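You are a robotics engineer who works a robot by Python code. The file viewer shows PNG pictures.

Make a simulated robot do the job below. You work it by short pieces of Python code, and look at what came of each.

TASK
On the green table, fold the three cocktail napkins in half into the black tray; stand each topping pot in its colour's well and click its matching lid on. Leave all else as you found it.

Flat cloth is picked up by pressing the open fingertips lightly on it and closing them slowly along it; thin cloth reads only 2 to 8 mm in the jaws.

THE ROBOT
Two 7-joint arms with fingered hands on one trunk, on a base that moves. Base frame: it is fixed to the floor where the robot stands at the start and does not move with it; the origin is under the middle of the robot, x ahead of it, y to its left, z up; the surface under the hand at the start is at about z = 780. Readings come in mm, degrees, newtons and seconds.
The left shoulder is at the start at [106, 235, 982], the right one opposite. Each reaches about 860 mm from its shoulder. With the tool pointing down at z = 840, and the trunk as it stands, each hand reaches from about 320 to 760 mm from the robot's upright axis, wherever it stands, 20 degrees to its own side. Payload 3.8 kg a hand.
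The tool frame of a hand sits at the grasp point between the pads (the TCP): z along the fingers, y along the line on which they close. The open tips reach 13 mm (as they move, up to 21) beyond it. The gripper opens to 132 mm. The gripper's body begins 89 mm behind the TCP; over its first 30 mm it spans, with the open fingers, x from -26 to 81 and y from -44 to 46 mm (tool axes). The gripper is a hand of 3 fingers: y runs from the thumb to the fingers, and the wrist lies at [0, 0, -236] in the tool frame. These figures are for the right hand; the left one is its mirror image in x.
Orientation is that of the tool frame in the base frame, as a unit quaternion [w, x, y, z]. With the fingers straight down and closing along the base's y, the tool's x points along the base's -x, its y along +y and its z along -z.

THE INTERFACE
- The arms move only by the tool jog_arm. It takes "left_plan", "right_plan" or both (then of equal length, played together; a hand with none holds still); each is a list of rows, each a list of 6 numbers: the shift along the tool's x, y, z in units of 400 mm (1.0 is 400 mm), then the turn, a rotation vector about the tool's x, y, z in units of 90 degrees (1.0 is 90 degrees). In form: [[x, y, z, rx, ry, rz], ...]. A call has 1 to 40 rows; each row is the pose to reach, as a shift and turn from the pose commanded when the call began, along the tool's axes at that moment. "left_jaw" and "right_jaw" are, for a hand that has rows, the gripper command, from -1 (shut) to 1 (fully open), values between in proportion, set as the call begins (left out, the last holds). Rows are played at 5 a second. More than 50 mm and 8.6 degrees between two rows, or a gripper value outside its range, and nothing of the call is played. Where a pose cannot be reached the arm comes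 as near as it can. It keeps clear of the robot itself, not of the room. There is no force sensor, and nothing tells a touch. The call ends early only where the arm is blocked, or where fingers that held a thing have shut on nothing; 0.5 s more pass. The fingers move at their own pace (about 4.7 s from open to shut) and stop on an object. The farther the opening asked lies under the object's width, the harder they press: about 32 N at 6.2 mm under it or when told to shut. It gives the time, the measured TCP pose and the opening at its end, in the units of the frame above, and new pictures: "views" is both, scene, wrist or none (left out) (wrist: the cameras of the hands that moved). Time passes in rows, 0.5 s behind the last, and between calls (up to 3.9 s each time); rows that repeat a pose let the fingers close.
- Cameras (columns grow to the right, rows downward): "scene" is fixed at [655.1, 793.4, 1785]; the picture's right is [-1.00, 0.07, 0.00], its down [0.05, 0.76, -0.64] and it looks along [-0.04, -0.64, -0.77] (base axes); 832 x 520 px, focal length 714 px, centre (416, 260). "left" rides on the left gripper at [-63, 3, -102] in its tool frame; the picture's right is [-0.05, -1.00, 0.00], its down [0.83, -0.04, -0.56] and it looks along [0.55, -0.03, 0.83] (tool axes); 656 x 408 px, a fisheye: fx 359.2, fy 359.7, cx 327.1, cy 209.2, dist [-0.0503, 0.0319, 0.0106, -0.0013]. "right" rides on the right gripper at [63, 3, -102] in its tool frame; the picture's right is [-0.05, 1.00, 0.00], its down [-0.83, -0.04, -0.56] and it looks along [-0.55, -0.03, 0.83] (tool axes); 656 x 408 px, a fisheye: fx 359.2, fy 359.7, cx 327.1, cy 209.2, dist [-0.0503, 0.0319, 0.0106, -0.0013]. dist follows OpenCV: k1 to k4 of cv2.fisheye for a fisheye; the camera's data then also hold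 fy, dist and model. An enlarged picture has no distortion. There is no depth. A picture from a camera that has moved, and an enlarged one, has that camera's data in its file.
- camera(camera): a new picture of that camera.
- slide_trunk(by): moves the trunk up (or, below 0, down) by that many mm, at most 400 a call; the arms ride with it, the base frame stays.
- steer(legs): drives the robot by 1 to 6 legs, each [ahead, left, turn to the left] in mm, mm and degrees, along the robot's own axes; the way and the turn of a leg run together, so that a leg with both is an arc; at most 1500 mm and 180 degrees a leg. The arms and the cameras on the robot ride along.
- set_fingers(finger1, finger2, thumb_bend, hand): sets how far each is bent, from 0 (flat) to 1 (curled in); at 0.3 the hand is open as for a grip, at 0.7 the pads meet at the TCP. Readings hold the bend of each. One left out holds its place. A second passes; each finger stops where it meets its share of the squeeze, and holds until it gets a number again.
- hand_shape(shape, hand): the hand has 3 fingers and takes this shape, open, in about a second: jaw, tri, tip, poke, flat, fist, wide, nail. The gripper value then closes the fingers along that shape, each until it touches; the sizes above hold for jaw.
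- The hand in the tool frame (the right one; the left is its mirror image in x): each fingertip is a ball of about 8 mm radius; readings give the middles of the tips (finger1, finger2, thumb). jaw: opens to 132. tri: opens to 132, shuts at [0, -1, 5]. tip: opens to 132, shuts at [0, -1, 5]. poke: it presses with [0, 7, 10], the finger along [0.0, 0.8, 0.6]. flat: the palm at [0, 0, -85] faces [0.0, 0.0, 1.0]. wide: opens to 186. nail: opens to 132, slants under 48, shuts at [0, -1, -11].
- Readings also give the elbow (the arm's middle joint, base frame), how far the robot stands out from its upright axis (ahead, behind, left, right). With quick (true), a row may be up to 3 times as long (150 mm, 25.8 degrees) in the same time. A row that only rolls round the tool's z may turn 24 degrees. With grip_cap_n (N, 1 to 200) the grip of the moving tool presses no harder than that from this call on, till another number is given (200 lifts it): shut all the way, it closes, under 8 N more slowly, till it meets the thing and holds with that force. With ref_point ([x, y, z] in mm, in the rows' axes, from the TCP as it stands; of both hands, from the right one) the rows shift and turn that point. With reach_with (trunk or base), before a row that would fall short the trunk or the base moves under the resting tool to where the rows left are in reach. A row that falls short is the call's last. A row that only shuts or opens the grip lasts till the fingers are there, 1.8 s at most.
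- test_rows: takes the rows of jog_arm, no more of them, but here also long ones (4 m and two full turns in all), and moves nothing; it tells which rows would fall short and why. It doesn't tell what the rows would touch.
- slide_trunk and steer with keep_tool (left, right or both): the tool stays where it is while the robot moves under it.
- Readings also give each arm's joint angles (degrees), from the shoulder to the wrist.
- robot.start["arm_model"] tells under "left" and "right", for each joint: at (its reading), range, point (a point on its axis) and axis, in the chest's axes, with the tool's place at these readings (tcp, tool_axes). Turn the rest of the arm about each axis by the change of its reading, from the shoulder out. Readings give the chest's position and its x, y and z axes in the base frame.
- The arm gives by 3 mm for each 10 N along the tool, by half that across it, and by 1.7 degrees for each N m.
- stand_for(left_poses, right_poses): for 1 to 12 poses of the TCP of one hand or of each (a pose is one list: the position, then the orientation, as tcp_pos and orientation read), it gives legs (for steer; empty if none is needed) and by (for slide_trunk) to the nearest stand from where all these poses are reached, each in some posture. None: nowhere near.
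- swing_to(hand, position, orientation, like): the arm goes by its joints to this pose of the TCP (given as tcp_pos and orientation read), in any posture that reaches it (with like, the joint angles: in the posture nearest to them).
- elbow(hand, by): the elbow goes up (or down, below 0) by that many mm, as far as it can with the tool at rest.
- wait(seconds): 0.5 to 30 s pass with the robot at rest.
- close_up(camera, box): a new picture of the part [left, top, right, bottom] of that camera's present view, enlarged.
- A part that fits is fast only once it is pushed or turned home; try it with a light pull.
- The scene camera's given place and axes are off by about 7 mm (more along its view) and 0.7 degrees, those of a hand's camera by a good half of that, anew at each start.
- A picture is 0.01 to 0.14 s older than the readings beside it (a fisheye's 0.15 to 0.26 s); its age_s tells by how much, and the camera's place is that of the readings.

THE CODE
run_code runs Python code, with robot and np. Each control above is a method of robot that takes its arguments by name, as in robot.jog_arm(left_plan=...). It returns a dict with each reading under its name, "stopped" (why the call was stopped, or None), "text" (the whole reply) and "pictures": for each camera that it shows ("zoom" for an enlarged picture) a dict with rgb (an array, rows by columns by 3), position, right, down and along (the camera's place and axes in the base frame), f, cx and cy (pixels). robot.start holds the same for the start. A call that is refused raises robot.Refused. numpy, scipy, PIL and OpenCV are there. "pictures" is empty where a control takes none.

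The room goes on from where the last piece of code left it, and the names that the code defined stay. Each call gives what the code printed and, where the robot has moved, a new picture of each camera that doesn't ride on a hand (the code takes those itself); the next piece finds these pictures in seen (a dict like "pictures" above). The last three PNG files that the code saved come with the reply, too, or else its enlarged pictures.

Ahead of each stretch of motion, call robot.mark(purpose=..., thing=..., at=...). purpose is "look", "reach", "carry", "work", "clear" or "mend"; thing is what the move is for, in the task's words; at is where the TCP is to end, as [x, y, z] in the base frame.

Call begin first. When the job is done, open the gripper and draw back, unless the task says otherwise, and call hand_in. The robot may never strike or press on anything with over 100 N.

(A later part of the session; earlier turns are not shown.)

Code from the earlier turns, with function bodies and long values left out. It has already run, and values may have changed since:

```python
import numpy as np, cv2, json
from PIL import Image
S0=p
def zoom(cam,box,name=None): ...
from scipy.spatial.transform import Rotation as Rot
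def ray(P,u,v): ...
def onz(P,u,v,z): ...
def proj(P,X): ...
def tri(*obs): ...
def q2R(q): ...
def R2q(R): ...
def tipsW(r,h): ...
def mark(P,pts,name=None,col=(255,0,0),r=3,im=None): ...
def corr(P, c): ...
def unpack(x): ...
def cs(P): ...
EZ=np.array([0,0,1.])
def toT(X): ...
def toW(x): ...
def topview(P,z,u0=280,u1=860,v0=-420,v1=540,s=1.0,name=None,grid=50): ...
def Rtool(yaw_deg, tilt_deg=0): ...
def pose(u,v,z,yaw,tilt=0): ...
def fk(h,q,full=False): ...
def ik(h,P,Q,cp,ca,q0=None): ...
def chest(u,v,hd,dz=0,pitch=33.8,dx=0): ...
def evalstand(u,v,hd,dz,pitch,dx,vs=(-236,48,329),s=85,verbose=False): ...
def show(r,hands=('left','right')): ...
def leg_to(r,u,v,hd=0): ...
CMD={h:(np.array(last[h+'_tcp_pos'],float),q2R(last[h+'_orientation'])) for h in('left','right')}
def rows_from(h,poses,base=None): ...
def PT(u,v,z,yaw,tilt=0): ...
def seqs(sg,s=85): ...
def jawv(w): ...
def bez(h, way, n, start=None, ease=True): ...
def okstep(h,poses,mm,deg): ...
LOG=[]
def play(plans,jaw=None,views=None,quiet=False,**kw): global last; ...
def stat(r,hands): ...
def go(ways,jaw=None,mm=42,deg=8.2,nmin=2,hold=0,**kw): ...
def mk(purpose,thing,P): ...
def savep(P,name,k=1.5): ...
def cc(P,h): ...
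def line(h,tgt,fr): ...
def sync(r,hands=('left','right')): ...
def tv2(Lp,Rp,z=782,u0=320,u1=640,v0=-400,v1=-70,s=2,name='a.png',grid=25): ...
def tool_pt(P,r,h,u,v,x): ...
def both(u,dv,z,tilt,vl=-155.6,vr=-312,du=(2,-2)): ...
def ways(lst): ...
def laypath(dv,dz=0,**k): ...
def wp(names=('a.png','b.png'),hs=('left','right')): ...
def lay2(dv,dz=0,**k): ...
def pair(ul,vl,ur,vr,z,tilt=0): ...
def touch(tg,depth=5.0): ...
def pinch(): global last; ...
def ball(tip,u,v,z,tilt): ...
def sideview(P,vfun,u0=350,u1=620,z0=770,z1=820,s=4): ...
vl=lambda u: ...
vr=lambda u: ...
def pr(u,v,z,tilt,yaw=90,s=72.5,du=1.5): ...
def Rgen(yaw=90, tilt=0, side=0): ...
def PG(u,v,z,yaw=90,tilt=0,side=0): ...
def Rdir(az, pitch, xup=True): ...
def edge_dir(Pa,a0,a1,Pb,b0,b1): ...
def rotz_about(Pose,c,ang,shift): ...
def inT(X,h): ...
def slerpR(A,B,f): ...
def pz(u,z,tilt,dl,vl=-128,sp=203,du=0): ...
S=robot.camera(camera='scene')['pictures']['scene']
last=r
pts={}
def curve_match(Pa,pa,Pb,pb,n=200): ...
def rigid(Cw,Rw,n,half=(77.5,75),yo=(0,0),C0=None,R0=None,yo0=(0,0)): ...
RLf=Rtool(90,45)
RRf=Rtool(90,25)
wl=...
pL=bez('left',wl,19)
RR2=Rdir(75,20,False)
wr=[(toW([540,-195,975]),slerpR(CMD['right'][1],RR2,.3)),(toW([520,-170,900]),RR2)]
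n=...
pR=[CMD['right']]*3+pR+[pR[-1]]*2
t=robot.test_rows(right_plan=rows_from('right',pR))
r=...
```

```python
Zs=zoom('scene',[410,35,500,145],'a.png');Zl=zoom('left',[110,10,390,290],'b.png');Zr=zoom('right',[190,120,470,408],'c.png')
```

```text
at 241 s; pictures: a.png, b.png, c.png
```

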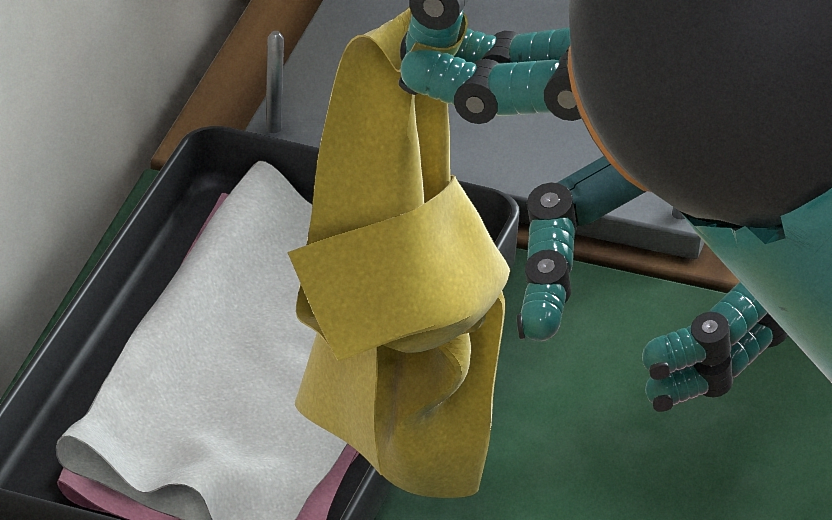

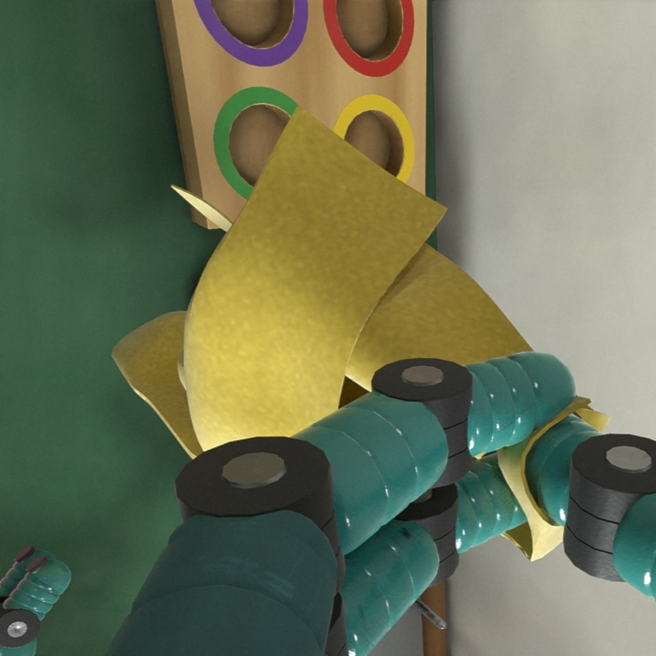

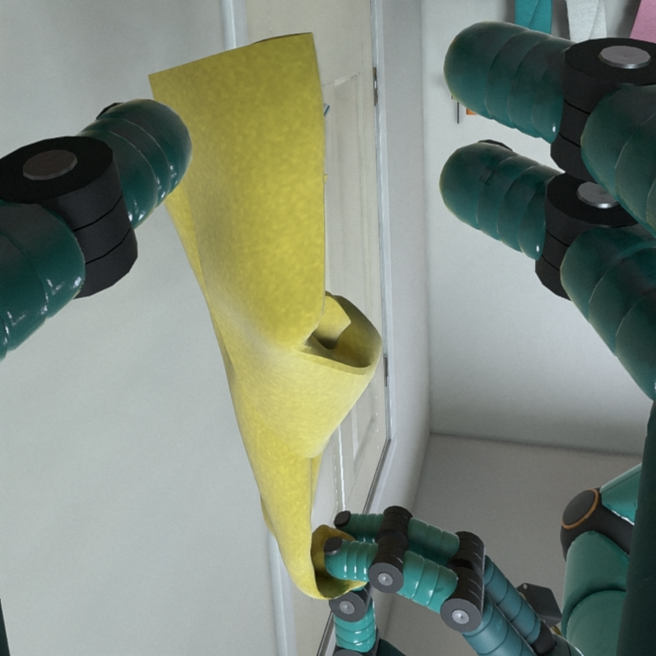

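```python
zs=cs(Zs);zl=cc(Zl,'l');zr=cc(Zr,'r');Lt=toT(last['left_tcp_pos'])
def rep(n,*obs):
    X,e=tri(*obs);pts[n]=toT(X);print(n,toT(X),e,'d from L',round(float(np.linalg.norm(toT(X)-Lt))),'s',np.round(proj(zs,X)[0]),'l',np.round(proj(zl,X)[0]),'r',np.round(proj(zr,X)[0]))
rep('FL',(zs,289,253),(zl,446,208))
rep('FLfold',(zs,335,358),(zl,298,108))
rep('A',(zs,295,408),(zr,150,75))
rep('B',(zs,478,492),(zr,313,35))
rep('B2',(zs,380,472),(zr,313,35))
rep('B3',(zs,380,472),(zr,255,40))
rep('D',(zs,415,422),(zl,172,186))
rep('D2',(zr,328,107),(zl,172,186))
rep('E',(zs,500,298),(zl,112,352))
Zs2=zoom('scene',[425,85,480,142],'a.png');Zr2=zoom('right',[230,120,350,230],'c.png')
```

```text
FL [ 606.9   12.  1048.3] [1.6, 1.6] d from L 94 s [286. 249.] l [440. 206.] r [273. 377.]
FLfold [ 581.1   33.5 1022.4] [0.8, 0.8] d from L 117 s [333. 357.] l [295. 107.] r [332. 315.]
A [621.  -66.7 900.5] [11.2, 11.2] d from L 240 s [307. 433.] l [272. 320.] r [129.  99.]
B [549.4 -77.6 881.3] [0.3, 0.3] d from L 254 s [478. 492.] l [102. 365.] r [314.  35.]
B2 [572.2 -49.8 891. ] [16.3, 16.3] d from L 239 s [406. 502.] l [148. 299.] r [275.  64.]
B3 [581.8 -60.6 887.4] [8.0, 8.0] d from L 245 s [391. 488.] l [174. 317.] r [237.  56.]
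D [557.5  10.8 983.6] [2.9, 2.9] d from L 146 s [408. 418.] l [161. 186.] r [364. 259.]
D2 [576.    1.1 915.9] [7.8, 7.8] d from L 212 s [362. 530.] l [148. 180.] r [311. 115.]
E [ 528.4  -17.2 1024.8] [4.4, 4.4] d from L 107 s [511. 301.] l [132. 347.] r [421. 378.]
at 241 s; pictures: a.png, c.png
```

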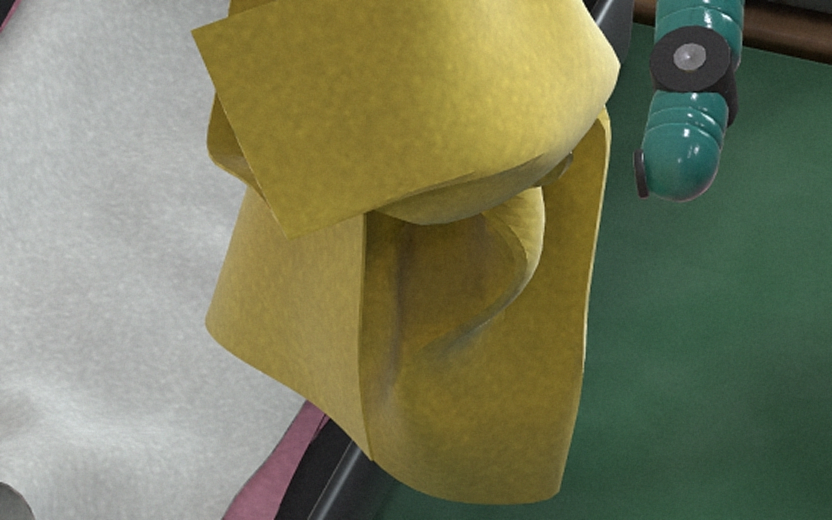

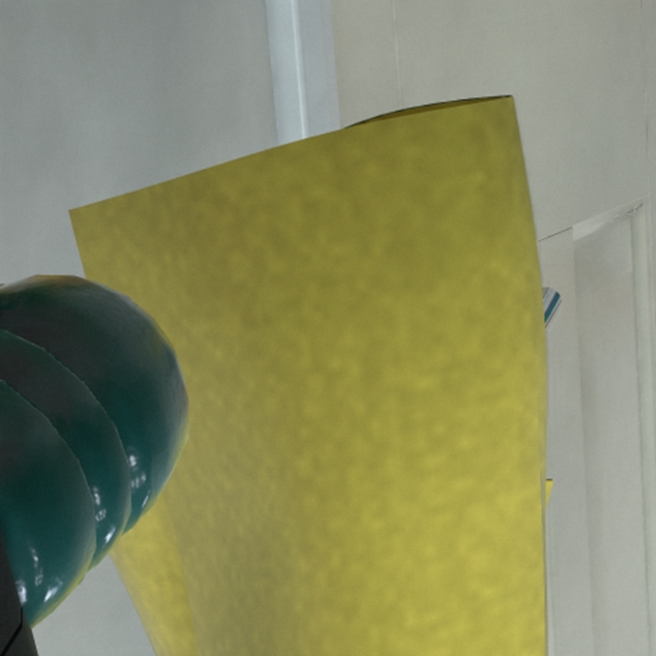

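```python
rep('FR',(zs,380,472),(zl,172,186),(zr,328,107))
ZrA=cc(Zr2,'r');LA=(np.array(last['left_tcp_pos']),q2R(last['left_orientation']))
o,d=ray(ZrA,69,210)
for s in np.arange(150,260,10):
    X=o+d*s;print(toT(X),round(float(np.linalg.norm(toT(X)-Lt))),round(float(np.linalg.norm(toT(X)-pts['B']))),np.round(proj(zs,X)[0]),np.round(proj(zl,X)[0]))
piv=toT(CMD['left'][0])
for ang,sh in [(-80,[-25,15,-8]),(-70,[-25,15,-8]),(-90,[-25,15,-8])]:
    wl=[rotz_about(CMD['left'],piv,ang*f,np.array(sh)*f) for f in (.5,1)]
    t=robot.test_rows(left_plan=rows_from('left',bez('left',wl,14)));print(ang,t['text'].split('\nleft fing')[0][:300])
```

```text
FR [574.1  -5.3 923.9] [13.3, 8.5, 13.6] d from L 204 s [372. 506.] l [156. 203.] r [312. 135.]
[ 563.7 -151.   886.6] 276 75 [495. 370.] [180. 494.]
[ 568.7 -142.4  887.2] 272 68 [478. 378.] [187. 477.]
[ 573.7 -133.7  887.7] 267 62 [461. 386.] [193. 460.]
[ 578.7 -125.1  888.3] 263 56 [444. 395.] [200. 443.]
[ 583.7 -116.5  888.9] 260 52 [427. 403.] [207. 425.]
[ 588.7 -107.8  889.5] 256 50 [410. 412.] [214. 407.]
[593.7 -99.2 890.1] 254 50 [392. 420.] [220. 389.]
[598.7 -90.6 890.7] 251 52 [375. 429.] [227. 371.]
[603.7 -81.9 891.3] 249 55 [357. 438.] [235. 352.]
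[608.7 -73.3 891.9] 247 60 [339. 447.] [242. 333.]
[613.7 -64.6 892.4] 245 67 [321. 455.] [249. 314.]
-80 every row is in reach
-70 every row is in reach
-90 every row is in reach
at 241 s; pictures: scene
```

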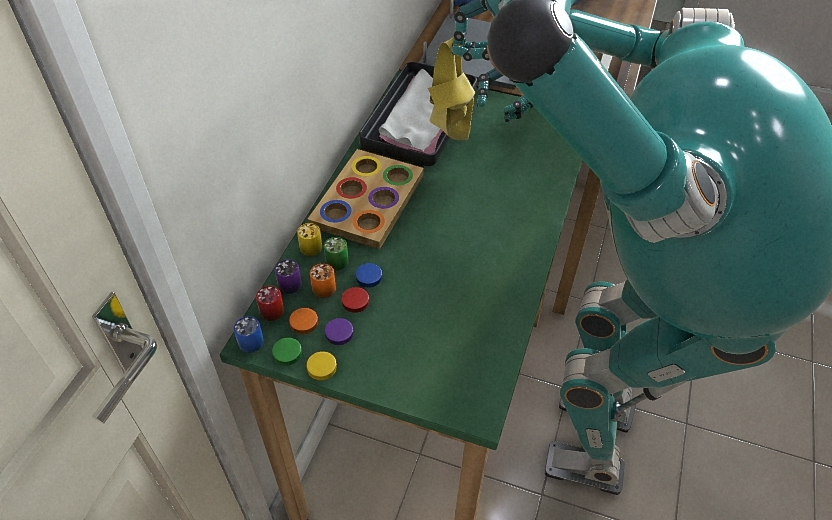

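```python
zs2=cs(Zs2)
for nm,uv in [('NR',(372,460)),('fold',(206,324)),('hem',(364,215))]:
    o,d=ray(zs2,*uv);print(nm)
    for z in ((880,890,900,910,920) if nm!='hem' else (930,950,970)):
        X=o+d*(z-o[2])/d[2];print('  ',toT(X),round(float(np.linalg.norm(toT(X)-Lt))),np.round(proj(zl,X)[0]),np.round(proj(zr,X)[0]))
for ang,sh,azr in [(35,[20,-70,-10],0),(45,[20,-70,-10],10),(55,[25,-60,-15],20),(65,[25,-50,-15],30),(30,[30,-90,-10],-5)]:
    wl=[rotz_about(CMD['left'],piv,ang*f,np.array(sh)*f) for f in (.5,1)]
    Cn=rotz_about((toW([590,-33,900]),np.eye(3)),piv,ang,sh)[0];RR=Rdir(azr,10,False)
    wr=[(Cn-RR[:,2]*70+EZ*15,RR)]
    t=robot.test_rows(left_plan=rows_from('left',bez('left',wl,14)+[wl[-1]]),right_plan=rows_from('right',bez('right',wr,14)+[(Cn+RR[:,2]*15+EZ*15,RR)]));print(ang,toT(Cn),t['text'].split('\nleft fing')[0][:500])
```

```text
NR
   [590.6 -75.9 880. ] 256 [195. 339.] [190.  36.]
   [587.4 -64.2 890. ] 243 [191. 323.] [218.  65.]
   [584.2 -52.4 900. ] 231 [187. 306.] [243.  91.]
   [580.9 -40.7 910. ] 219 [182. 286.] [265. 114.]
   [577.7 -29.  920. ] 208 [177. 264.] [285. 136.]
fold
   [ 639.1 -107.7  880. ] 275 [297. 374.] [-8. 47.]
   [635.3 -95.7 890. ] 261 [297. 361.] [35. 77.]
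   [631.6 -83.6 900. ] 247 [296. 347.] [ 73. 104.]
   [627.8 -71.5 910. ] 234 [296. 332.] [107. 129.]
   [624.  -59.4 920. ] 221 [296. 315.] [138. 150.]
hem
   [600.3 -93.5 930. ] 216 [270. 404.] [152. 202.]
   [593.2 -68.3 950. ] 188 [268. 371.] [213. 239.]
   [586.1 -43.  970. ] 161 [265. 331.] [261. 269.]
35 [615.3 -83.7 890. ] right hand would fall short: row 5, 6, 7, 8, 9, 10, 11, 12, 13, 14, 15 (row 5: joint 4 at its end (1 is at the shoulder); short by 4.0 mm and 3.0 degrees; another posture of the arm reaches the last pose; with reach_with the robot looks for a place from which the rows are in reach)
45 [614.5 -77.9 890. ] right hand would fall short: row 6, 7, 8, 9, 10, 11, 12, 13, 14, 15 (row 6: joint 4 at its end (1 is at the shoulder); short by 8.0 mm and 6.0 degrees; another posture of the arm reaches the last pose; with reach_with the robot looks for a place from which the rows are in reach)
55 [617.8 -62.4 885. ] right hand would fall short: row 7, 8, 9, 10, 11, 12, 13, 14, 15 (row 7: joint 4 at its end (1 is at the shoulder); short by 9.0 mm and 5.0 degrees; another posture of the arm reaches the last pose; with reach_with the robot looks for a place from which the rows are in reach)
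65 [615.1 -47.2 885. ] right hand would fall short: row 8, 9, 10, 11, 12, 13, 14, 15 (row 8: joint 4 at its end (1 is at the shoulder); short by 8.0 mm and 4.0 degrees; another posture of the arm reaches the last pose; with reach_with the robot looks for a place from which the rows are in reach)
30 [ 625.2 -106.6  890. ] right hand would fall short: row 5, 6, 7, 8, 9, 10, 11, 12, 13, 14, 15 (row 5: joint 4 at its end (1 is at the shoulder); short by 4.0 mm and 4.0 degrees; another posture of the arm reaches the last pose; with reach_with the robot looks for a place from which the rows are in reach)
at 241 s; pictures: scene
```

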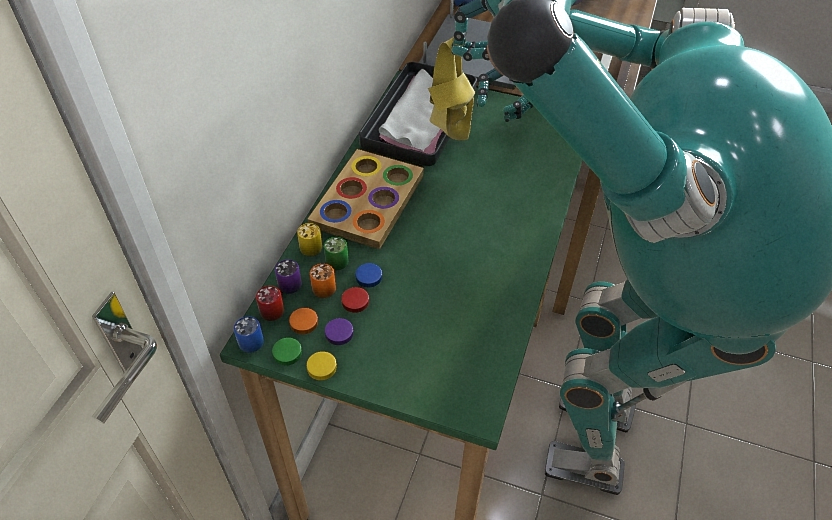

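```python
rep('FR',(zs2,372,460),(zl,172,186),(ZrA,549,485))
NR0=np.array([615,-62,892.])
for ang,sh in [(-100,[25,-15,-6]),(-95,[25,-15,-10]),(-90,[20,-15,-10])]:
    wl=[rotz_about(CMD['left'],piv,ang*f,np.array(sh)*f) for f in (.5,1)]
    Cn=rotz_about((toW(NR0),np.eye(3)),piv,ang,sh)[0];RR=Rdir(194+ang-4,14,False)
    wr=[(Cn-RR[:,2]*80+EZ*5,RR)]
    pL=bez('left',wl,16);pR=bez('right',wr,16)
    t=robot.test_rows(left_plan=rows_from('left',pL+[wl[-1]]),right_plan=rows_from('right',pR+[(Cn+RR[:,2]*15+EZ*15,RR)]));print(ang,toT(Cn),toT(wr[0][0]),okstep('left',pL,45,8.4),t['text'].split('\nleft fing')[0][:500])
    if t['text'].startswith('every'): break
```

```text
FR [571.5   2.7 944.9] [2.7, 2.5, 1.5] d from L 183 s [375. 477.] l [165. 190.] r [326. 180.]
-100 [531.5 -74.  886. ] [ 531.5 -151.7  910.4] True every row is in reach
at 241 s; pictures: scene
```

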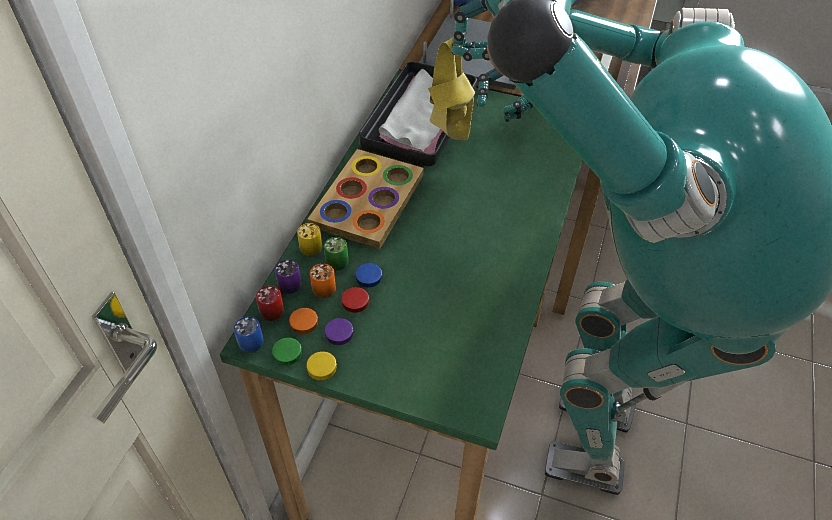

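```python
mk('mend','yellow napkin',Cn)
r=play({'left':pL+[pL[-1]]*3,'right':pR+[pR[-1]]*3});print(toT(r['left_elbow']),toT(r['right_elbow']))
Lp,Rp=wp()
c=proj(cs(S0),Cn)[0];Zs=zoom('scene',[int(c[0])-70,max(0,int(c[1])-70),int(c[0])+70,int(c[1])+40],'c.png')
print(proj(cc(Rp,'r'),Cn)*1.5,proj(cc(Lp,'l'),Cn)*1.5,proj(cs(Zs),Cn))
```

```text
t245.7 left T [ 586.7  -29.9 1121.7] err [-0.3  0.1 -0.3] ang [ 0.  -0.2 -0.1] w 0.0 tips [[-11.8, 1.7, 2.3], [11.4, 3.8, 5.7], [0.1, -1.4, 2.0]] q [121.3, 61.3, -60.2, 93.6, -48.4, 72.7, -35.3]
t245.7 right T [ 532.3 -152.3  909.9] err [ 0.8 -0.7 -0.5] ang [-0.3 -0.3 -0.3] w 44.0 tips [[12.8, 30.5, 5.0], [-12.3, 30.2, 5.0], [0.6, -30.1, 3.7]] q [33.3, 50.4, 2.5, 114.8, 118.6, -71.5, -148.7]
[ 471.1  371.  1180. ] [ 274.1 -491.1  864. ]
[[497.5 160. ]] [[280.9 178.7]] [[418.5 332.2]]
at 246 s; pictures: scene, a.png, b.png, c.png
```

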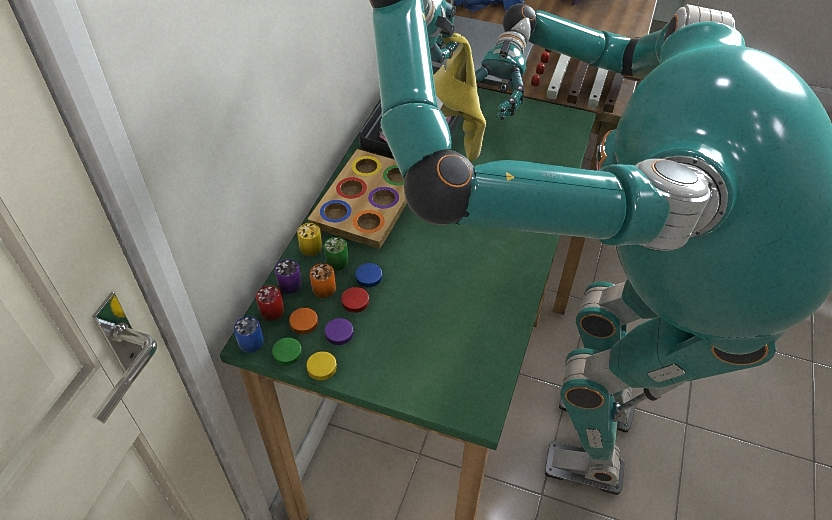

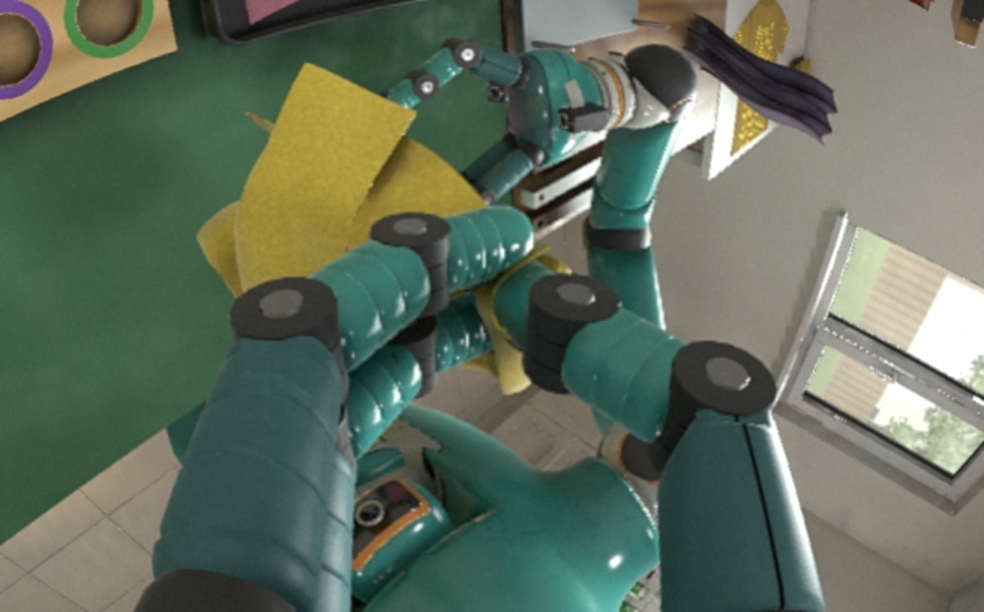

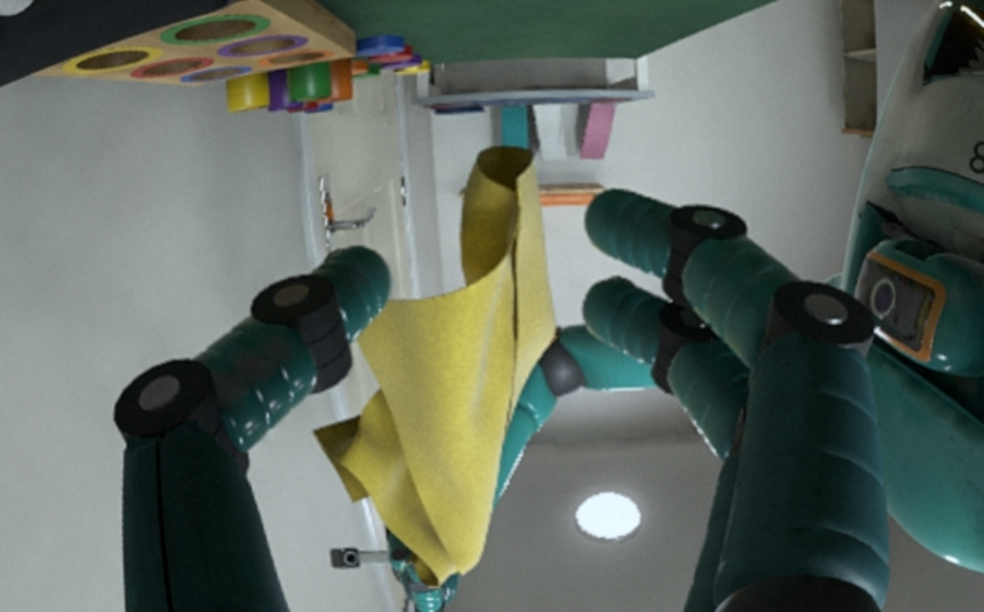

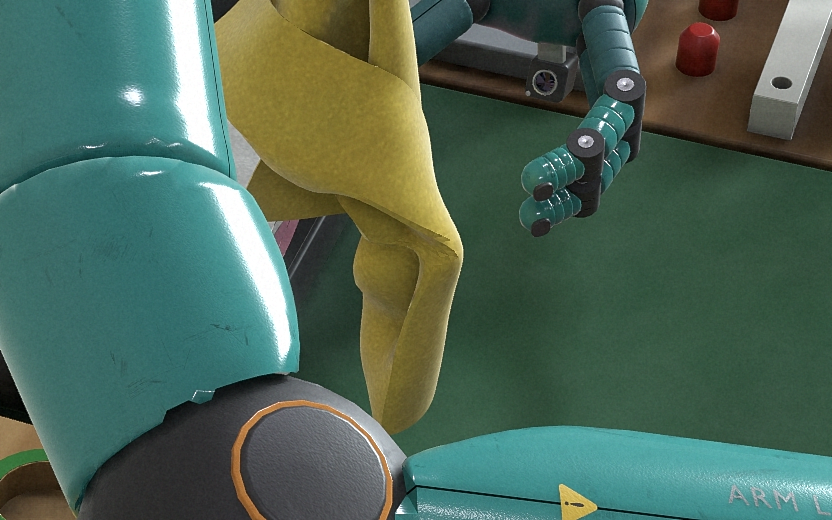

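```python
Zr=zoom('right',[270,80,420,250],'a.png');Zr4=zoom('right',[200,170,420,400],'b.png')
```

```text
at 246 s; pictures: a.png, b.png
```

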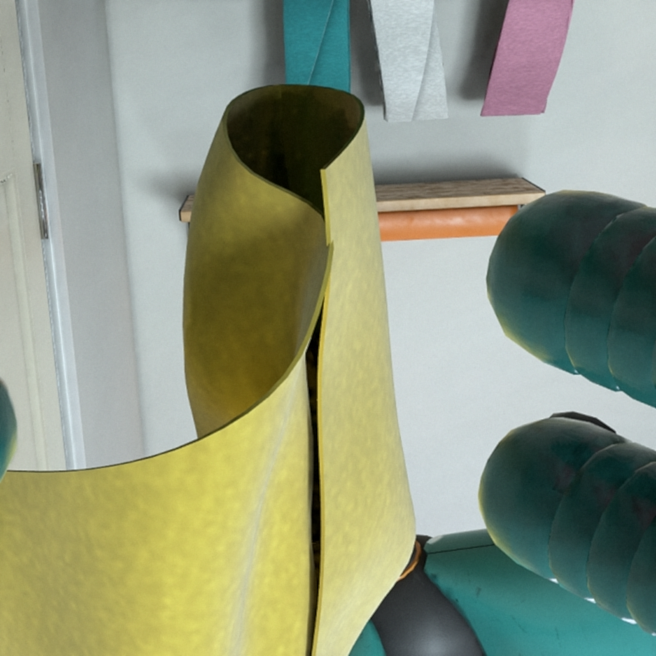

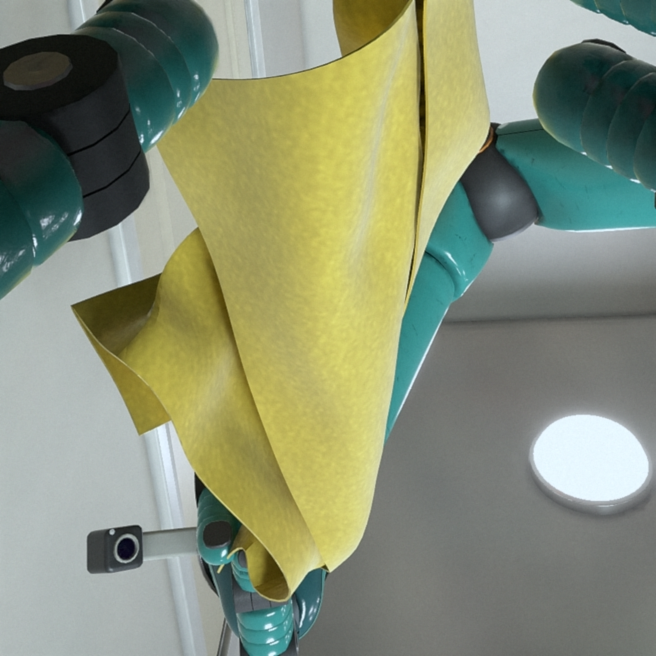

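```python
a=ray(zl,172,186)[1];b=ray(zl,231,229)[1];n=np.cross(a,b);n/=np.linalg.norm(n);print('flap normal',toT(n))
NRp=toW(pts['FR'])
def onpl(P,uv,X0,n):
    o,d=ray(P,*uv);return o+d*((X0-o)@n)/(d@n)
c0=onpl(zs2,(372,460),NRp,n)
for uv in [(330,425),(270,380),(206,324),(362,380),(360,300),(364,215)]: print(uv,toT(onpl(zs2,uv,NRp,n)-c0))
# the present right-camera view, carried back to the old napkin frame
Rz=Rot.from_euler('z',-100,degrees=True).as_matrix();LB=np.array(last['left_tcp_pos'])
def back(P):
    Q=dict(P);Q['position']=LA[0]+Rz.T@(P['position']-LB)
    for k in('right','down','along'): Q[k]=Rz.T@P[k]
    return Q
zb=back(cc(Zr4,'r'))
print('NR in present view',proj(zb,NRp))
for o in curve_match(zs2,[(330,425),(270,380),(206,324)],zb,[(150,70),(215,78),(280,77),(340,62),(385,35),(412,2)]): print('edge',o)
for o in curve_match(zs2,[(362,380),(360,300),(364,215)],zb,[(120,80),(160,150),(198,228),(225,295),(245,385)]): print('hem',o)
```

```text
flap normal [-0.7 -0.7 -0.1]
(330, 425) [ 12.2 -10.9  -2.9]
(270, 380) [ 29.8 -26.6  -8.1]
(206, 324) [ 49.4 -44.1 -12.2]
(362, 380) [ 4.7 -6.3 14.1]
(360, 300) [  7.3 -10.9  29.8]
(364, 215) [  8.4 -14.4  47.7]
NR in present view [[137.6  59.6]]
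edge [(array([580.,  -5., 947.]), 0.2)]
edge [(array([597., -17., 944.]), 0.1)]
edge [(array([617., -36., 939.]), 0.1)]
hem [(array([572.,   2., 966.]), 0.4)]
hem [(array([575.,  -3., 981.]), 0.0)]
hem [(array([576.,  -8., 997.]), 0.4)]
at 246 s; pictures: none, as the robot has not moved
```

```python
def plan_turn(th,NRt,azr,pr_=10,pre=62,pl=45,n=22):
    Rz=Rot.from_euler('z',th,degrees=True).as_matrix()
    Lpos=toW(NRt)-Rz@(NRp-LA[0]);RLn=Rz@Rtool(90,90-pl)
    P0=CMD['left'][0]
    wl=[(P0+(Lpos-P0)*min(1,f*1.3),Rot.from_euler('z',-100+(th+100)*f,degrees=True).as_matrix()@Rtool(90,45+(45-pl)*f)) for f in (.25,.5,.75,1)]
    RR=Rdir(azr,pr_,False)
    Gp=toW(NRt)+toW(Rz@(15*np.array([.74,-.66,-.15])+15*np.array([.15,-.26,.95])));G=Gp-RR[:,2]*5
    Pp=G-RR[:,2]*pre
    wr=[((CMD['right'][0]+Pp)/2+toW([-5,-15,0]),slerpR(CMD['right'][1],RR,.4)),(Pp,RR)]
    return bez('left',wl,n),bez('right',wr,n),G,RR
for th,NRt,azr in [(45,(660,-60,930),5),(55,(660,-40,930),15),(65,(650,-20,930),25),(35,(670,-80,930),0),(55,(650,0,930),18),(70,(630,20,930),30),(45,(650,-30,930),12)]:
    pL,pR,G,RR=plan_turn(th,NRt,azr)
    t=robot.test_rows(left_plan=rows_from('left',pL+[pL[-1]]*2),right_plan=rows_from('right',pR+[(G-RR[:,2]*30,RR),(G,RR)]))
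    print(th,NRt,azr,okstep('left',pL,45,8.5),t['text'].split('\nleft fing')[0][:500])
```

```text
45 (660, -60, 930) 5 True right hand would fall short: row 13, 14, 15, 16, 17, 18, 19, 20, 21, 22, 23, 24 (row 13: joint 4 at its end (1 is at the shoulder); short by 9.0 mm and 6.0 degrees; another posture of the arm reaches the last pose; with reach_with the robot looks for a place from which the rows are in reach)
55 (660, -40, 930) 15 False right hand would fall short: row 14, 15, 16, 17, 18, 19, 20, 21, 22, 23, 24 (row 14: joint 4 at its end (1 is at the shoulder); short by 3.0 mm and 2.0 degrees; another posture of the arm reaches the last pose; with reach_with the robot looks for a place from which the rows are in reach)
65 (650, -20, 930) 25 False right hand would fall short: row 18, 19, 20, 21, 22, 23 (row 18: the arm would meet the robot's body; short by 5.0 mm and 3.0 degrees; another posture of the arm reaches the last pose; with reach_with the robot looks for a place from which the rows are in reach)
35 (670, -80, 930) 0 True right hand would fall short: row 13, 14, 15, 16, 17, 18, 19, 20, 21, 22, 23 (row 13: joint 4 at its end (1 is at the shoulder); short by 9.0 mm and 7.0 degrees; another posture of the arm reaches the last pose; with reach_with the robot looks for a place from which the rows are in reach)
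55 (650, 0, 930) 18 False right hand would fall short: row 15, 16, 17, 18, 19, 20, 21, 22, 23, 24 (row 15: joint 4 at its end (1 is at the shoulder); short by 8.0 mm and 4.0 degrees; another posture of the arm reaches the last pose; with reach_with the robot looks for a place from which the rows are in reach)
70 (630, 20, 930) 30 False right hand would fall short: row 17, 18, 19, 20, 21, 22, 23 (row 17: the arm would meet the robot's body; short by 5.0 mm and 2.0 degrees; another posture of the arm reaches the last pose; with reach_with the robot looks for a place from which the rows are in reach)
45 (650, -30, 930) 12 True right hand would fall short: row 13, 14, 15, 16, 17, 18, 19, 20, 21, 22, 23 (row 13: joint 4 at its end (1 is at the shoulder); short by 7.0 mm and 4.0 degrees; another posture of the arm reaches the last pose; with reach_with the robot looks for a place from which the rows are in reach)
at 246 s; pictures: scene
```

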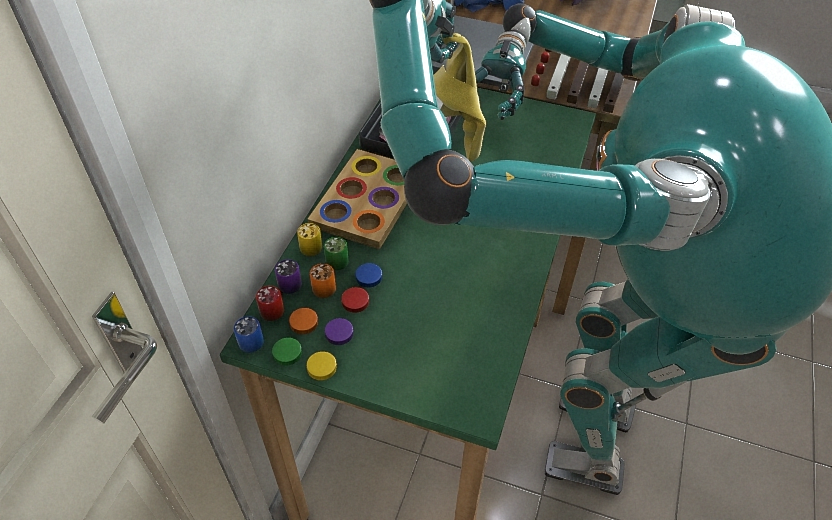

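```python
for th,NRt,azr in [(70,(680,-10,930),30),(80,(660,10,930),40),(90,(640,30,930),48),(80,(640,30,930),42),(65,(690,-20,930),25),(75,(670,0,925),35),(90,(620,50,925),50)]:
    pL,pR,G,RR=plan_turn(th,NRt,azr,n=26)
    pL=bez('left',[pL[i] for i in (7,12,17,25)],26,ease=False)
    t=robot.test_rows(left_plan=rows_from('left',pL+[pL[-1]]*2),right_plan=rows_from('right',pR+[(G-RR[:,2]*30,RR),(G,RR)]))
    print(th,NRt,azr,okstep('left',pL,45,8.5),t['text'].split('\nleft fing')[0][:500])
```

```text
70 (680, -10, 930) 30 True every row is in reach
80 (660, 10, 930) 40 True every row is in reach
90 (640, 30, 930) 48 True left hand would fall short: row 25, 26, 27, 28 (row 25: joint 6 at its end (1 is at the shoulder); short by 2.0 mm and 138.0 degrees; another posture of the arm reaches the last pose; with reach_with the robot looks for a place from which the rows are in reach)
80 (640, 30, 930) 42 True every row is in reach
65 (690, -20, 930) 25 True every row is in reach
75 (670, 0, 925) 35 True every row is in reach
90 (620, 50, 925) 50 True left hand would fall short: row 25, 26, 27, 28 (row 25: joint 6 at its end (1 is at the shoulder); short by 0.0 mm and 133.0 degrees; another posture of the arm reaches the last pose; with reach_with the robot looks for a place from which the rows are in reach)
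at 246 s; pictures: scene
```

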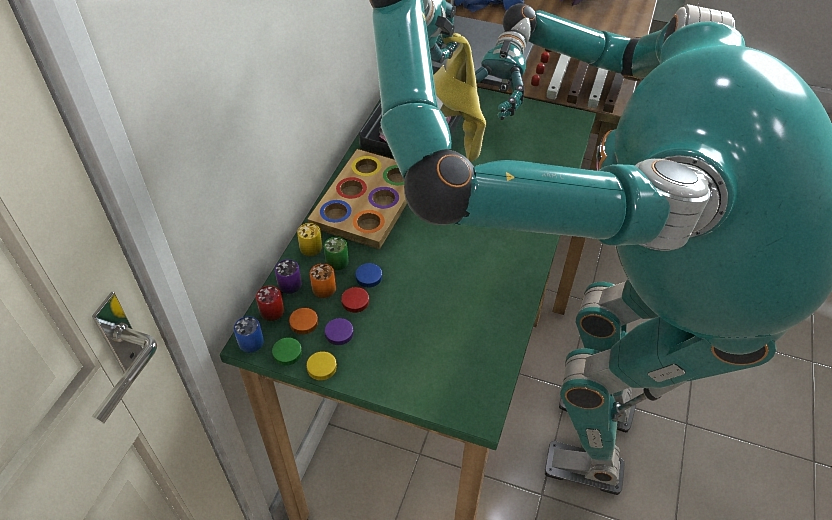

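```python
th,NRt,azr=70,(680,-10,930),30
pL,pR,G,RR=plan_turn(th,NRt,azr,n=24)
pL=bez('left',[pL[i] for i in (7,11,16,23)],24,ease=False)
t=robot.test_rows(left_plan=rows_from('left',pL+[pL[-1]]*2),right_plan=rows_from('right',pR+[(G-RR[:,2]*30,RR),(G,RR)]));print(okstep('left',pL,45,8.5),t['text'][:50])
if t['text'].startswith('every') and okstep('left',pL,45,8.5):
    mk('mend','yellow napkin',G)
    r=play({'left':pL+[pL[-1]]*3,'right':pR+[pR[-1]]*3});print(toT(r['left_elbow']),toT(r['right_elbow']))
    Lp,Rp=wp();Cn=toW(NRt)
    c=proj(cs(S0),Cn)[0];Zs=zoom('scene',[int(c[0])-60,max(0,int(c[1])-60),int(c[0])+60,int(c[1])+40],'c.png')
    print(proj(cc(Rp,'r'),Cn)*1.5,proj(cc(Lp,'l'),Cn)*1.5,proj(cs(Zs),Cn))
```

```text
True every row is in reach
left fingertips at the last 
STOPPED stopped in row 15 (right hand): the arm was blocked; the commanded pose is now the measured one
t: 250.2
left_tcp_pos: [603.9, -282.8, 1115.2]
left_orientation: [0.2, -0.478, 0.789, -0.331]
left_grip_width: 0.0
left_shape: jaw
left_bend: [0.73, 0.72, 0.75]
left_fingertips: [[-12.4, 1.9, 3.3], [11.4, 3.8, 5.7], [-0.5, -0.5, -0.4]]
left_joint angles: [149.0, 49.6, -87.8, 106.8, -100.5, 79.8, 87.1]
left_elbow: [525.0, 86.2, 1291.0]
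right_tcp_pos: [520.9, -316.7, 938.3]
right_orientation: [0.604, -0.227, 0.746, 0.167]
right_grip_width: 44.0
right_shape: jaw
right_bend: [0.57, 0.57, 0.57]
right_fingertips: [[12.8, 30.5, 5.0], [-12.3, 30.2, 5.0], [0.6, -30.1, 3.7]]
right_joint angles: [36.4, 49.0, -9.9, 133.6, 61.4, -41.5, -94.3]
right_elbow: [82.0, -552.8, 858.9]
left joints allow a turn about the tool's z of: [260.0, -100.0]
right joints allow a turn about the tool's z of: [300.0, -230.0]
trunk travel left (down, up): [-384.0, 98.0]
robot x, y, heading: [97.8, -57.6, -22.4]
stands out: [570.0, 280.0, 360.0, 540.0]
chest position: [134.8, -75.7, 1083.4]
chest axes: [[0.8303, -0.3477, -0.4356], [0.3863, 0.9224, 0.0001], [0.4017, -0.1683, 0.9002]]
stopped in row 15 (right hand): the arm was blocked; the commanded pose is now the measured one
t250.2 left T [ 666.3  -27.3 1115.2] err [-26.6  -2.2   3.2] ang [  0.2  -0.5 -74.9] w 0.0 tips [[-12.4, 1.9, 3.3], [11.4, 3.8, 5.7], [-0.5, -0.5, -0.4]] q [149.0, 49.6, -87.8, 106.8, -100.5, 79.8, 87.1]
t250.2 right T [602.8 -90.7 938.3] err [-37.6 -55.5 -15.3] ang [-2.7  0.8 25.4] w 44.0 tips [[12.8, 30.5, 5.0], [-12.3, 30.2, 5.0], [0.6, -30.1, 3.7]] q [36.4, 49.0, -9.9, 133.6, 61.4, -41.5, -94.3]
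[ 450.8  282.5 1291. ] [ 289.3 -478.1  858.9]
[[451.9 187.1]] [[234.9 102.7]] [[416.8 314.4]]
at 252 s; pictures: scene, a.png, b.png, c.png
```

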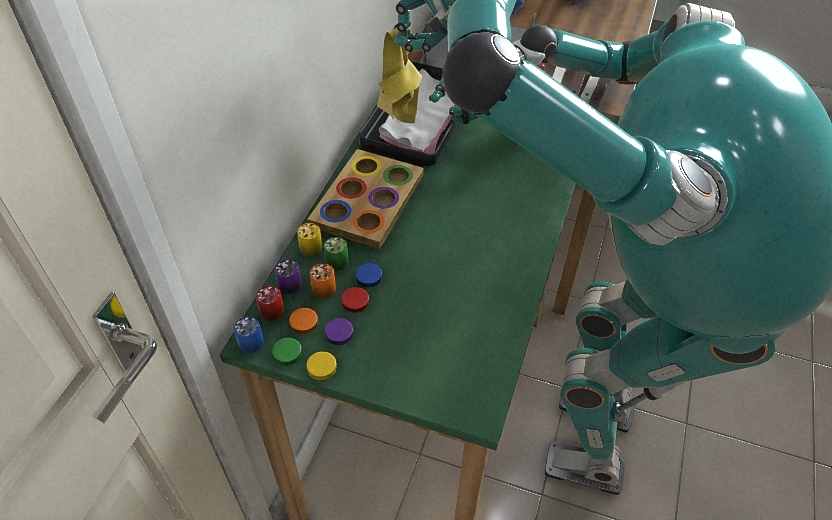

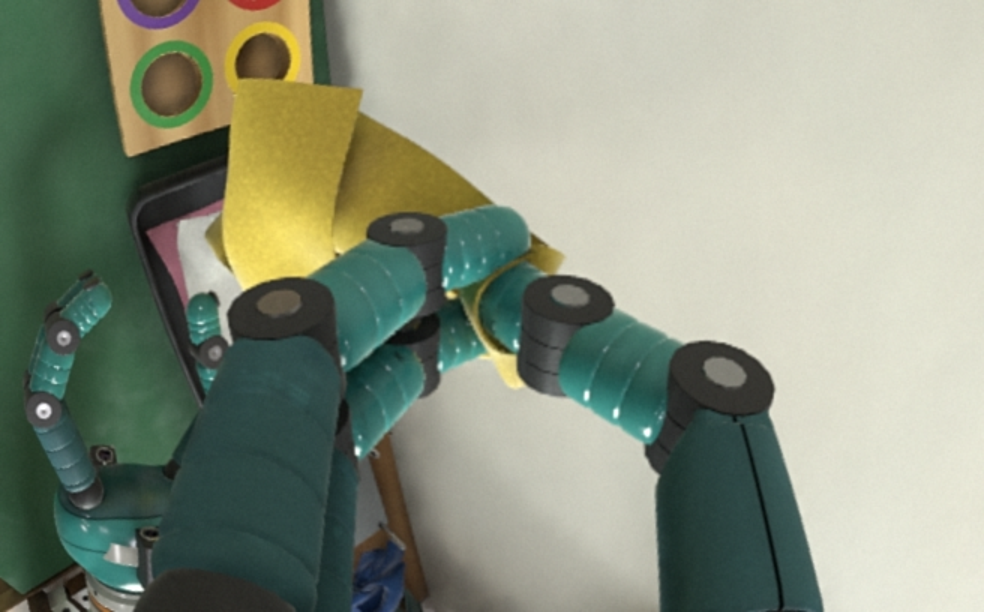

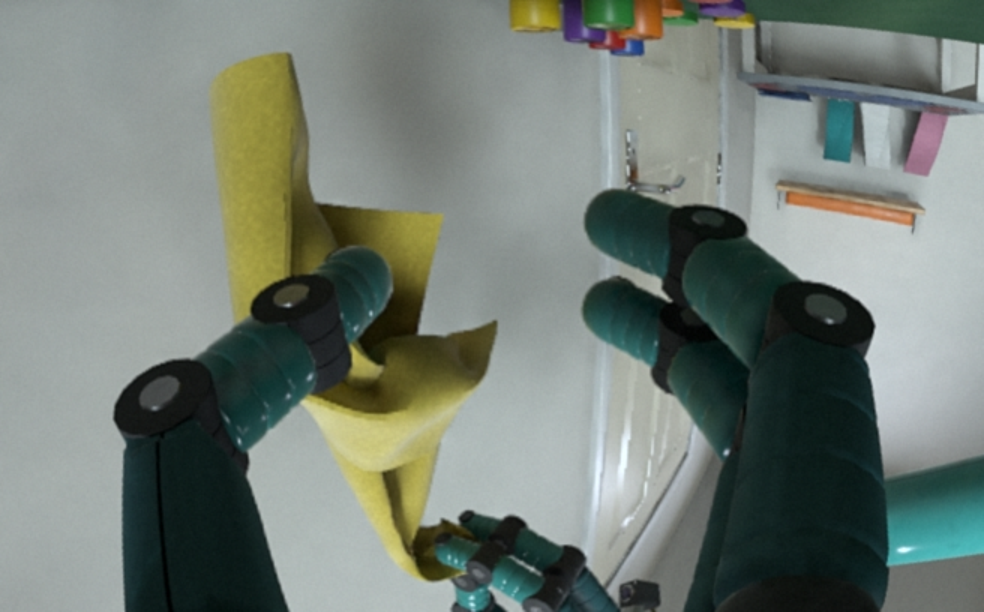

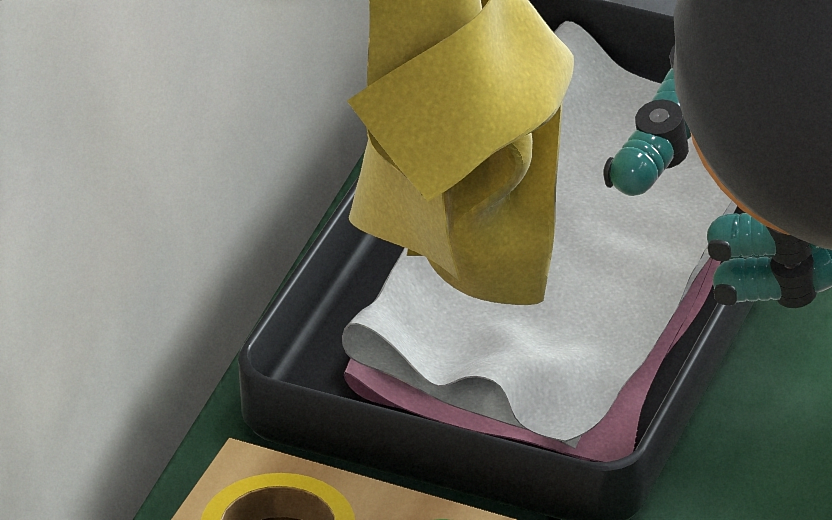

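```python
sync(r)
Z=zoom('scene',[500,0,720,130],'a.png')
Image.fromarray(S0['rgb'][0:130,500:720]).resize((880,520),Image.BICUBIC).save('b.png')
print(proj(cs(Z),[r['right_elbow']]))
for nm,uv,z in [('neigh near-left corner',(641,97),780),('bar end',(595,104),790),('bar2',(615,108),790),('green corner',(596,112),780)]:
    print(nm,toT(onz(cs(S0),*uv,z)))
print(LOG[-2]['right_elbow'],toT(LOG[-2]['right_elbow']))
```

```text
[[485.9 241. ]]
neigh near-left corner [ 241.9 -478.   780. ]
bar end [ 337.8 -401.1  790. ]
bar2 [ 292.5 -401.9  790. ]
green corner [ 330.9 -386.4  780. ]
[62.9, -558.9, 864.0] [ 274.1 -491.1  864. ]
at 254 s; pictures: a.png, b.png
```

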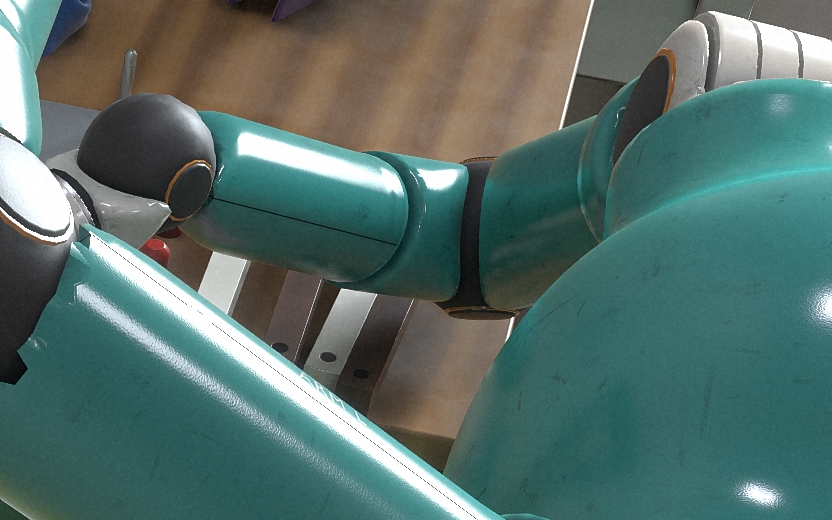

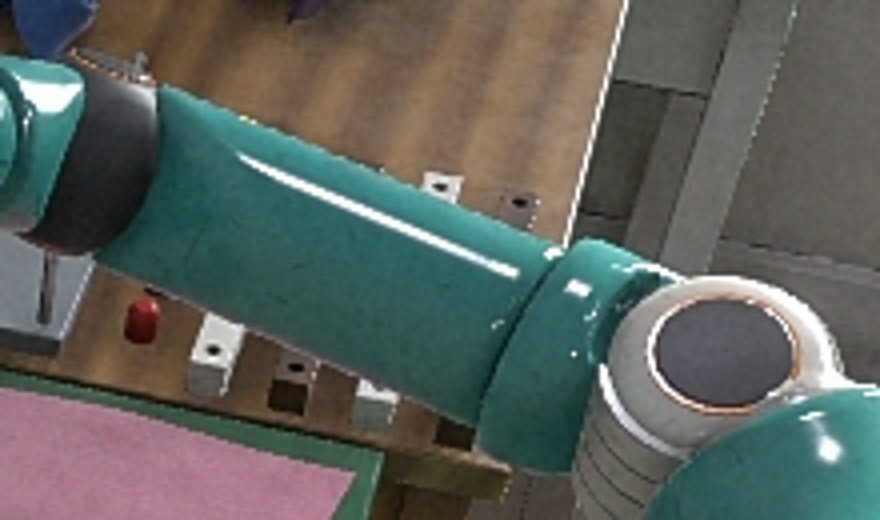

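```python
mk('mend','right elbow clear of the neighbouring table',CMD['right'][0])
r=robot.elbow(hand='right',by=260);last=r;print(r['stopped'],toT(r['right_elbow']),r['right_joint angles']);stat(r,['right'])
Z=zoom('scene',[500,0,720,130],'a.png')
```

```text
None [ 349.3 -541.  1071.1] [74.8, 85.6, -66.5, 135.5, -22.8, -15.5, 10.3]
t256.4 right T [602.3 -90.8 938.5] err [-0.5 -0.1  0.2] ang [ 0.3 -0.2  0.1] w 44.0 tips [[12.8, 30.5, 5.0], [-12.3, 30.2, 5.0], [0.6, -30.1, 3.7]] q [74.8, 85.6, -66.5, 135.5, -22.8, -15.5, 10.3]
at 256 s; pictures: scene, a.png
```

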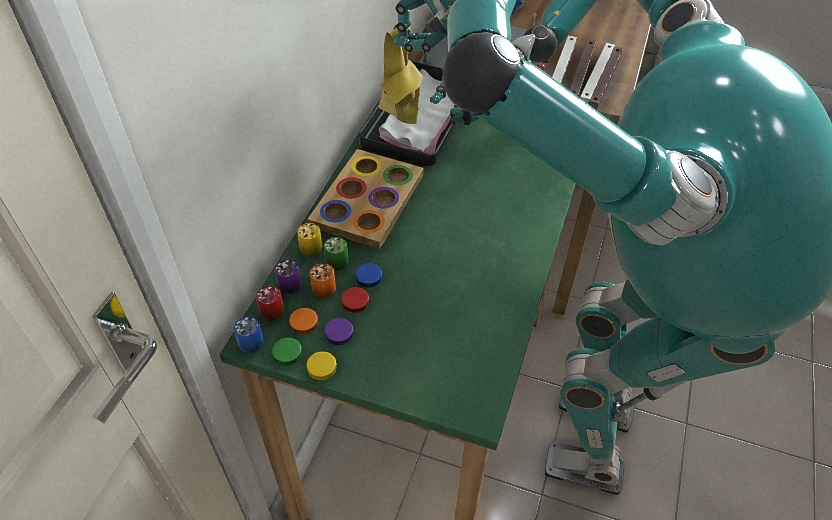

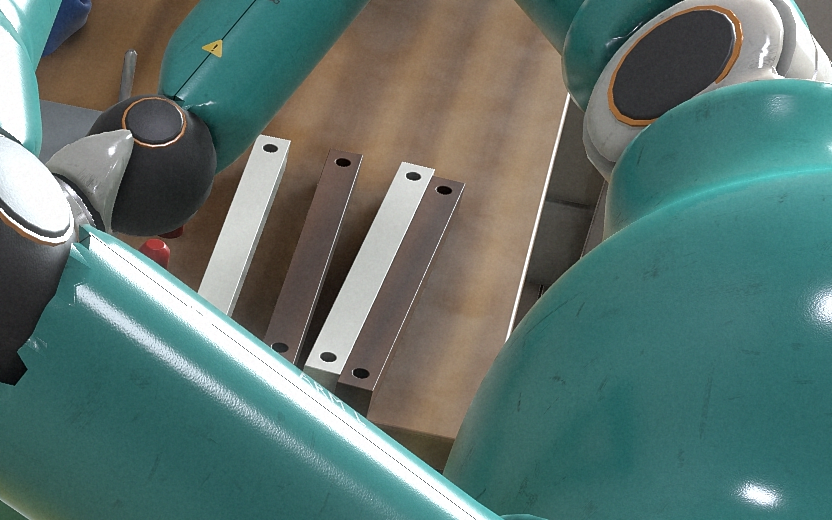

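```python
zz=cs(Z);s0=cs(S0)
for nm,a,b in [('white2 far',(500+441/4-.4,187/4-.4),(413,176)),('brown2 far',(500+519/4-.4,202/4-.4),(443,190)),('brown1 near',(500+296/4-.4,367/4-.4),(280,347))]:
    A=toT(onz(s0,*a,802));B=toT(onz(zz,*b,802));print(nm,A,B,B-A)
for nm,b in [('white2 near',(328,357)),('brown2 near',(360,373)),('brown1 far',(343,162)),('white1 far',(270,148))]: print(nm,toT(onz(zz,*b,802)))
Image.fromarray(S['rgb'][20:130,530:660]).resize((780,660),Image.BICUBIC).save('b.png')
```

```text
white2 far [ 342.9 -626.6  802. ] [ 344.2 -625.2  802. ] [1.4 1.4 0. ]
brown2 far [ 295.3 -626.7  802. ] [ 323.3 -615.8  802. ] [28.1 10.9 -0. ]
brown1 near [ 391.7 -414.5  802. ] [ 390.5 -413.4  802. ] [-1.2  1.2 -0. ]
white2 near [ 361.3 -413.4  802. ]
brown2 near [ 340.3 -404.3  802. ]
brown1 far [ 390.  -625.7  802. ]
white1 far [ 438.2 -625.5  802. ]
at 256 s; pictures: b.png
```

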